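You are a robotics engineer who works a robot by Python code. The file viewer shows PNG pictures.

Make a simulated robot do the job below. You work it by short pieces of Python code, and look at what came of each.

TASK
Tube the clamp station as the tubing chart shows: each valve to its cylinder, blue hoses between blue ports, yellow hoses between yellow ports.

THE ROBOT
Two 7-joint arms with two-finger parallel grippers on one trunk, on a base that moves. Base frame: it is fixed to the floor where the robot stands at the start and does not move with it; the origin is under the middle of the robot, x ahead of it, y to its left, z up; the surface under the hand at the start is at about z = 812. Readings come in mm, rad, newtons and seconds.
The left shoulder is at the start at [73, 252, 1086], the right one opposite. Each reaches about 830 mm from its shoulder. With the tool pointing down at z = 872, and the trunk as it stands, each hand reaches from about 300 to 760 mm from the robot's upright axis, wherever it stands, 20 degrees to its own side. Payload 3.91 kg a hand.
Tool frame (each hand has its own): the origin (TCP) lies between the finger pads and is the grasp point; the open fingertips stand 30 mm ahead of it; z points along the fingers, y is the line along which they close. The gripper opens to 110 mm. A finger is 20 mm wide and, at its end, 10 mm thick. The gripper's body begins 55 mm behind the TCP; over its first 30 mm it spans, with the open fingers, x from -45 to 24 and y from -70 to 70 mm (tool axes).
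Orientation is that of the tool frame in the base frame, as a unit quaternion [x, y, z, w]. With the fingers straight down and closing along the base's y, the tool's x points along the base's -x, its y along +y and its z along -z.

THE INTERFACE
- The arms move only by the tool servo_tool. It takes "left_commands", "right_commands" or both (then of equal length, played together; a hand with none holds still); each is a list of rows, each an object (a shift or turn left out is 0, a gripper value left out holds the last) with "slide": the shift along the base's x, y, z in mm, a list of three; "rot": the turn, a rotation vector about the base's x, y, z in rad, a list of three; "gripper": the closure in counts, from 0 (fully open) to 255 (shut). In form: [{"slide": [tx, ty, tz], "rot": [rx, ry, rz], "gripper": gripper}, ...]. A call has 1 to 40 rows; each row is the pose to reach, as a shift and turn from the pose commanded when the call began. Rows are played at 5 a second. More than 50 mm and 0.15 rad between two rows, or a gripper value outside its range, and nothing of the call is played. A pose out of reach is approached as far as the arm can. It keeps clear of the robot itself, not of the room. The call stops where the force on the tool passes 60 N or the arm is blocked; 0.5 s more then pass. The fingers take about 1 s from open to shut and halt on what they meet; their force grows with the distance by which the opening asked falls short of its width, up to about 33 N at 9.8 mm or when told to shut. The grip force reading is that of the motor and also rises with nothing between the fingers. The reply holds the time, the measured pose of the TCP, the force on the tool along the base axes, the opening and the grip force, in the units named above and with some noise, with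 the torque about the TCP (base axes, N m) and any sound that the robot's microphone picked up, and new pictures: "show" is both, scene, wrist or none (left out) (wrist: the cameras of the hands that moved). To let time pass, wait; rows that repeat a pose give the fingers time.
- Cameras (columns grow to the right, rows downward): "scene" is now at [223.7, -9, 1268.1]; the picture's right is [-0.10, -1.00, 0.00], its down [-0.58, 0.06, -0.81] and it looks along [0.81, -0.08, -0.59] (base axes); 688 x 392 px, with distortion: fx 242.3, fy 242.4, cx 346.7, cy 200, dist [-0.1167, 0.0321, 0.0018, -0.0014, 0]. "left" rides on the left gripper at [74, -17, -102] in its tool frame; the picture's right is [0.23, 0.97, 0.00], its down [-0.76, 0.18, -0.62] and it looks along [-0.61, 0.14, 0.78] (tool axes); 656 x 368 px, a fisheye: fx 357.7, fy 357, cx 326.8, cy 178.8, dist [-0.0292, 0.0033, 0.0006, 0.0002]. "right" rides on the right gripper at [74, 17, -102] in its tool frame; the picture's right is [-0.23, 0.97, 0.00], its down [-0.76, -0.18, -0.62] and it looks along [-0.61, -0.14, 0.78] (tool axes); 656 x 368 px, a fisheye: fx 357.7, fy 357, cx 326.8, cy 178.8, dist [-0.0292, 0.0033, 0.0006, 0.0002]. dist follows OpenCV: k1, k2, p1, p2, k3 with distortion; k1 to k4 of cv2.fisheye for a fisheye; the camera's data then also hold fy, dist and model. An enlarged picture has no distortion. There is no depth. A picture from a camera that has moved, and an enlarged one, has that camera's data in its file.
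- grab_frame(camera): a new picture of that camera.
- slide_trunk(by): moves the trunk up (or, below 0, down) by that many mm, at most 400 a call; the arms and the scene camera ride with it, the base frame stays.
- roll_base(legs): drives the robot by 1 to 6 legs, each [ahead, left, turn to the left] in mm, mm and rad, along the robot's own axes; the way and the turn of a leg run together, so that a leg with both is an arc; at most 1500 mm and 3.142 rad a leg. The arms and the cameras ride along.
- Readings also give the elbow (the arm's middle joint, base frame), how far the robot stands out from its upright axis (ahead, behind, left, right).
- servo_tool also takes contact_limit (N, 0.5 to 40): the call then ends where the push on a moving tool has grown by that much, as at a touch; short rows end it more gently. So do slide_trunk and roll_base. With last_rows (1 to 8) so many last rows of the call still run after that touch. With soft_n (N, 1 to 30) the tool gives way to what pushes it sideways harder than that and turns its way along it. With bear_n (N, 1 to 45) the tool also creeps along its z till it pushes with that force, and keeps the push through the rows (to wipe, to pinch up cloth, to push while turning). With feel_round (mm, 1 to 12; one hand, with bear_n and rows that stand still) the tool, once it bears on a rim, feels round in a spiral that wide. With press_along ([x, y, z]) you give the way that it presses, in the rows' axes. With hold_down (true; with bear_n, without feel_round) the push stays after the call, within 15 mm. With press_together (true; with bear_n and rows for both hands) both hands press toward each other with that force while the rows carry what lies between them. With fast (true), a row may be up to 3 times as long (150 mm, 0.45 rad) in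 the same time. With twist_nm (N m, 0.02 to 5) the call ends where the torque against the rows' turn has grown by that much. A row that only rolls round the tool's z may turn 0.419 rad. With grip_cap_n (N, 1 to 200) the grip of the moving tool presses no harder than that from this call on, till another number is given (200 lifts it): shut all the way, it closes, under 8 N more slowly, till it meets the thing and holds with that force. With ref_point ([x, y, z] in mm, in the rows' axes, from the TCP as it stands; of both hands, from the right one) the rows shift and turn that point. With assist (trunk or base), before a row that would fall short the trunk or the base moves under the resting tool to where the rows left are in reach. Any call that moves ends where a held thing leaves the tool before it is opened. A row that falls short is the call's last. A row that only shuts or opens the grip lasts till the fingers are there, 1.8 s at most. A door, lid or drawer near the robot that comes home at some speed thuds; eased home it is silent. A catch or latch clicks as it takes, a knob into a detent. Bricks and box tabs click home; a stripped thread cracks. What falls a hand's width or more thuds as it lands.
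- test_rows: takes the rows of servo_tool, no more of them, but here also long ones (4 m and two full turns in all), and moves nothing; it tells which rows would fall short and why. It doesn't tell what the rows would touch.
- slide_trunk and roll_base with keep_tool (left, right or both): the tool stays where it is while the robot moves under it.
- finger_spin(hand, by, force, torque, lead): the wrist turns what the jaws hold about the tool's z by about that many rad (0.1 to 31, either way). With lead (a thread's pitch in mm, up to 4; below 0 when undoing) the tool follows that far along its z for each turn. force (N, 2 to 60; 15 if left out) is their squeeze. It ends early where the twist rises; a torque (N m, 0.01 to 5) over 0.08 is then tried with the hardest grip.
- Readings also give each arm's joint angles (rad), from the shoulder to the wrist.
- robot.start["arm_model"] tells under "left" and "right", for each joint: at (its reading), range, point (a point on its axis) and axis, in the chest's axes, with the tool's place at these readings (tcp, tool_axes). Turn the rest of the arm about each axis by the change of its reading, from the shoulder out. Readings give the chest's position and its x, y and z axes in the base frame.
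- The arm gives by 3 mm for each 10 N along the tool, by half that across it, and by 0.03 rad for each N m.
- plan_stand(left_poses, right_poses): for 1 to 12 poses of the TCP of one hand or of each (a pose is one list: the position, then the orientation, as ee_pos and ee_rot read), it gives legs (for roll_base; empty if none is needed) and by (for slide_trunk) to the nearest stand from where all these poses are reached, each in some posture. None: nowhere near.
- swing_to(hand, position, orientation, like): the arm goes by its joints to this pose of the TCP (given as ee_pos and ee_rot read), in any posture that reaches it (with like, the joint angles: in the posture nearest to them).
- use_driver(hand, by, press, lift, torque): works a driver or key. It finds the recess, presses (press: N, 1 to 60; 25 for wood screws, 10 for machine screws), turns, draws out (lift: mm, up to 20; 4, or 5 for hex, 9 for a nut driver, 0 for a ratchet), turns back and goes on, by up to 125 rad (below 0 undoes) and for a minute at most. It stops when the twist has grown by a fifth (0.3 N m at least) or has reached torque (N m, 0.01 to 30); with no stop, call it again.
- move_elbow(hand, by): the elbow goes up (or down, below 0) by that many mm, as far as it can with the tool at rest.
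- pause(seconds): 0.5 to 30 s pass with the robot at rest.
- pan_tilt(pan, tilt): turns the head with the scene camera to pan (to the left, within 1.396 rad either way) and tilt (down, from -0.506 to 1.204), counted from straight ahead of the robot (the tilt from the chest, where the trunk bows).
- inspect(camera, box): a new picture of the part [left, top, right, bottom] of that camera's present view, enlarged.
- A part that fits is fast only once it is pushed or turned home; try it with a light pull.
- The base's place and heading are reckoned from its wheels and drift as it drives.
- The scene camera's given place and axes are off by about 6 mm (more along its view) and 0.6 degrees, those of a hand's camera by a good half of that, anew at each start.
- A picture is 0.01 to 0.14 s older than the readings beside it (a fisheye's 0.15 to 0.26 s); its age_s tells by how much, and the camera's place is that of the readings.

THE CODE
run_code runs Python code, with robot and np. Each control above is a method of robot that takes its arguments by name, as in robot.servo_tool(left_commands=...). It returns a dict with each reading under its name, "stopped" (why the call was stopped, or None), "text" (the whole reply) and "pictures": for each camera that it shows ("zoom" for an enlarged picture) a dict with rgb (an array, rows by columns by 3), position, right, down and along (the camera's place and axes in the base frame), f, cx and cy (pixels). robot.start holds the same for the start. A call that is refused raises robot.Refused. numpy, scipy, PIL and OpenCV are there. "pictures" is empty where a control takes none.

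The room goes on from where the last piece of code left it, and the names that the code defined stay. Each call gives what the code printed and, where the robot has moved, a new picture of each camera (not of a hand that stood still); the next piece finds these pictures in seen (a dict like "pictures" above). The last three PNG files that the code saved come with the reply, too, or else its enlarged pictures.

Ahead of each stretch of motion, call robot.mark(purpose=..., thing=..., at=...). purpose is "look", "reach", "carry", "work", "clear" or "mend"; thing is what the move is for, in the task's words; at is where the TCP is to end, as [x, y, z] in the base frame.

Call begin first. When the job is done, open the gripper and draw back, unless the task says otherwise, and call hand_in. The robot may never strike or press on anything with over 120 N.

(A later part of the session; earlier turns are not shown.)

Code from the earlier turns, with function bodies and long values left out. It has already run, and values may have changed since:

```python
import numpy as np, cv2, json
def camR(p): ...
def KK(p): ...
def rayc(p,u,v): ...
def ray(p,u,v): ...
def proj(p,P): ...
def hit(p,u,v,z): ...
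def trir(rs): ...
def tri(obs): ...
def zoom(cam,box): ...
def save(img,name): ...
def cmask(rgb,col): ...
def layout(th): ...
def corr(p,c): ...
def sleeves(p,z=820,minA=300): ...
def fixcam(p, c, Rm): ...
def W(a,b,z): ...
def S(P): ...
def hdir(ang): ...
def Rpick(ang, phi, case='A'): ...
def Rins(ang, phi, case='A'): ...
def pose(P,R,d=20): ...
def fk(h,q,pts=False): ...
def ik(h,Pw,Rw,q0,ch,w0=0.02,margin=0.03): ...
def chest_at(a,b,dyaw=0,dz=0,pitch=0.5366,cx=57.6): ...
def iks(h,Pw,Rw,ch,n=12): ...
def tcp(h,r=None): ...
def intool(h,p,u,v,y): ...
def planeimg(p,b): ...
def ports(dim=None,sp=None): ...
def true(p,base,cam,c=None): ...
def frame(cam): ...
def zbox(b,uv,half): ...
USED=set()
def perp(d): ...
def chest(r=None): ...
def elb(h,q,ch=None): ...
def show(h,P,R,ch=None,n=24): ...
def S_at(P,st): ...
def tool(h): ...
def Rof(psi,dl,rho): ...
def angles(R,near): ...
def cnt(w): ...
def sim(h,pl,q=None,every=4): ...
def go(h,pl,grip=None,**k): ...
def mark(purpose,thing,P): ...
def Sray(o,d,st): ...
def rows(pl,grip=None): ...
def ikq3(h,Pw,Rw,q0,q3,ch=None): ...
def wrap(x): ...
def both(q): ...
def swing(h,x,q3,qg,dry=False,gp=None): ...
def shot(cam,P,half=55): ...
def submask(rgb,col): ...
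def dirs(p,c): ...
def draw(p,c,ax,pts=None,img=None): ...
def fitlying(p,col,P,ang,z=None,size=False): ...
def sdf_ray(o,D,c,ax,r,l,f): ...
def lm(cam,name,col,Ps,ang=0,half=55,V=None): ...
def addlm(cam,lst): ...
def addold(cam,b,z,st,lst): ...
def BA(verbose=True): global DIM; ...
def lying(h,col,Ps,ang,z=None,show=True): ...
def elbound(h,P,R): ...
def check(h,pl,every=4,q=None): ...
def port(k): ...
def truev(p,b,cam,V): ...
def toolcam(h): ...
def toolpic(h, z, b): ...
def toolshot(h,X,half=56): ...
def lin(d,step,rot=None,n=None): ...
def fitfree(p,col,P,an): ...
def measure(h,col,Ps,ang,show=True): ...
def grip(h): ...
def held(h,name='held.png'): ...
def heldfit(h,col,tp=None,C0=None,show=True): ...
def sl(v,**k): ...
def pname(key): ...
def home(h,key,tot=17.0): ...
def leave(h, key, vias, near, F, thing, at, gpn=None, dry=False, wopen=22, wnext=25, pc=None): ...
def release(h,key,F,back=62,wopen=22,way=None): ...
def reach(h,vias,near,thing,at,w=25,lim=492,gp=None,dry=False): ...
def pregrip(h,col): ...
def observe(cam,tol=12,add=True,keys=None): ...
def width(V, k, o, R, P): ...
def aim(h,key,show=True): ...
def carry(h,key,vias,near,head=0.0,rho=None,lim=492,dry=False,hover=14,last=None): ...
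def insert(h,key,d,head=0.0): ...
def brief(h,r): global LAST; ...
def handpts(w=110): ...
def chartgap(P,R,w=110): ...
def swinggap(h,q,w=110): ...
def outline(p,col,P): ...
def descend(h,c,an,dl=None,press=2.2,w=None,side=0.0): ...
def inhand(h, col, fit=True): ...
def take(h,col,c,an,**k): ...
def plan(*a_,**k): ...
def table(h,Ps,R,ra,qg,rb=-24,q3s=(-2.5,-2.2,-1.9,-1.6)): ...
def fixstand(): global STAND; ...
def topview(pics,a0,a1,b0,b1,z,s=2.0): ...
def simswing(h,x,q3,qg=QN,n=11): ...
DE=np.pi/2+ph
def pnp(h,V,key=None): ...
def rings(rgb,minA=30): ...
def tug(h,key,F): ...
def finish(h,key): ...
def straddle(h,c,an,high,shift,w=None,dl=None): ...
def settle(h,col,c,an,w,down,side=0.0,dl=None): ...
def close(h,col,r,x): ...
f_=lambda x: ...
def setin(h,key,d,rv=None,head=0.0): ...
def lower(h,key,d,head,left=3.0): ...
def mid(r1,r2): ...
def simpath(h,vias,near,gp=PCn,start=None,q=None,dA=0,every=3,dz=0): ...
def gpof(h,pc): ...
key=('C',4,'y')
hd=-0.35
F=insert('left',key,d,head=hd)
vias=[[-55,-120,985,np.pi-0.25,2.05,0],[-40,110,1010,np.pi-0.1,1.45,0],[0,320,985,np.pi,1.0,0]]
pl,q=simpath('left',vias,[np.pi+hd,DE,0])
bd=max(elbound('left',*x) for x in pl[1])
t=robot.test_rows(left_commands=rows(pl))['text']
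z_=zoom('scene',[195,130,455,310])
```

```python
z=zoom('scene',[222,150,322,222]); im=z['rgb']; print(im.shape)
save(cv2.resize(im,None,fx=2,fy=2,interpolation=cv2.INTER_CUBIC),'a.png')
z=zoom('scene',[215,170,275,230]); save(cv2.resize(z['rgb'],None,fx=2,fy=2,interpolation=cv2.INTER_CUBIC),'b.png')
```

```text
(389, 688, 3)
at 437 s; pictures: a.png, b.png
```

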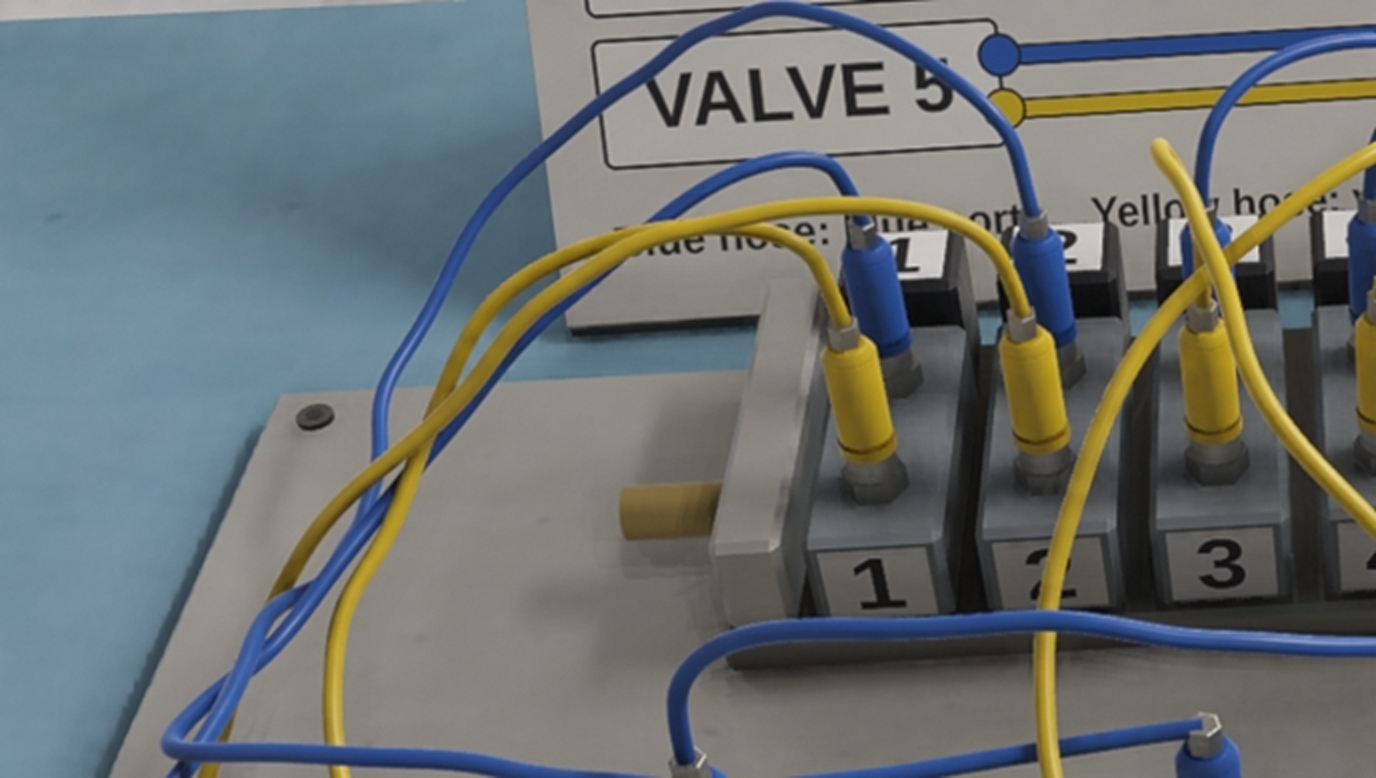

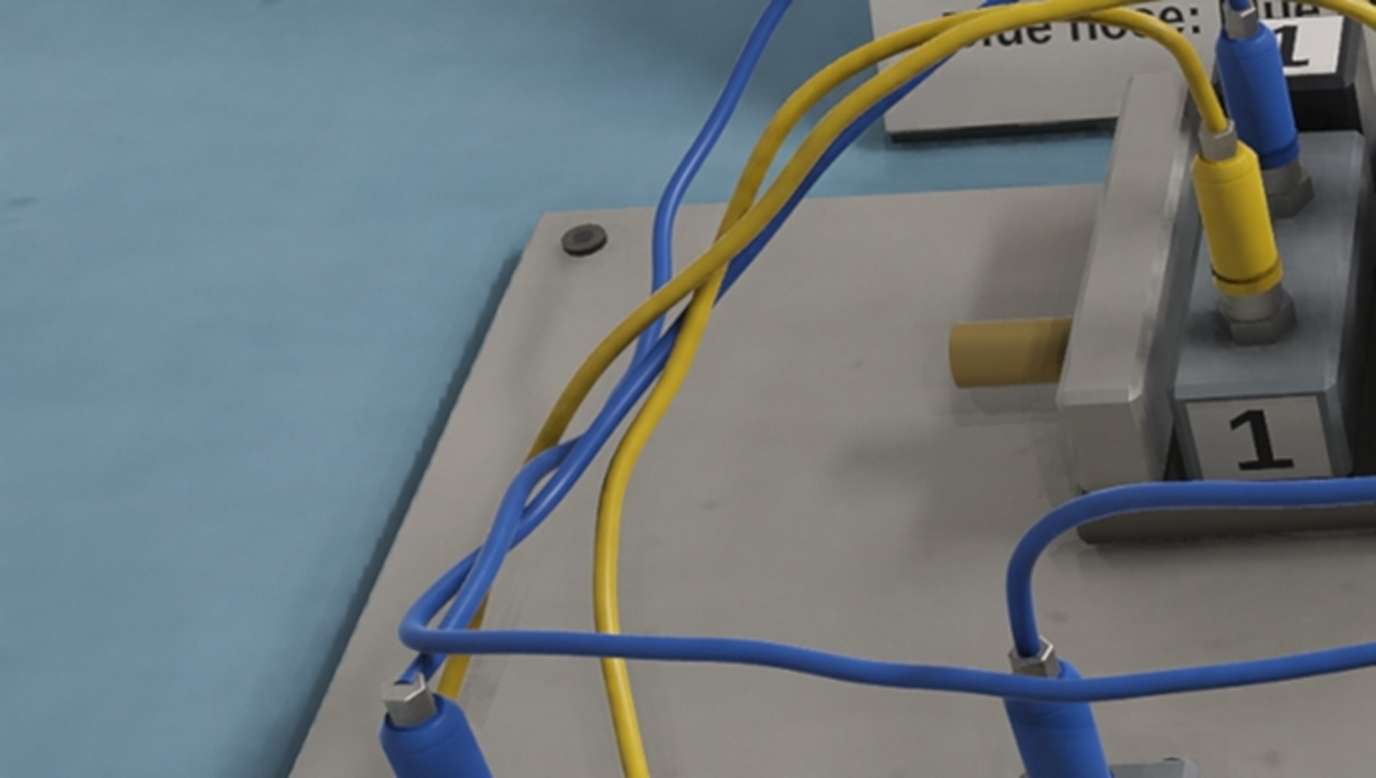

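Request:
hand_in()

```text
Handed in.
```

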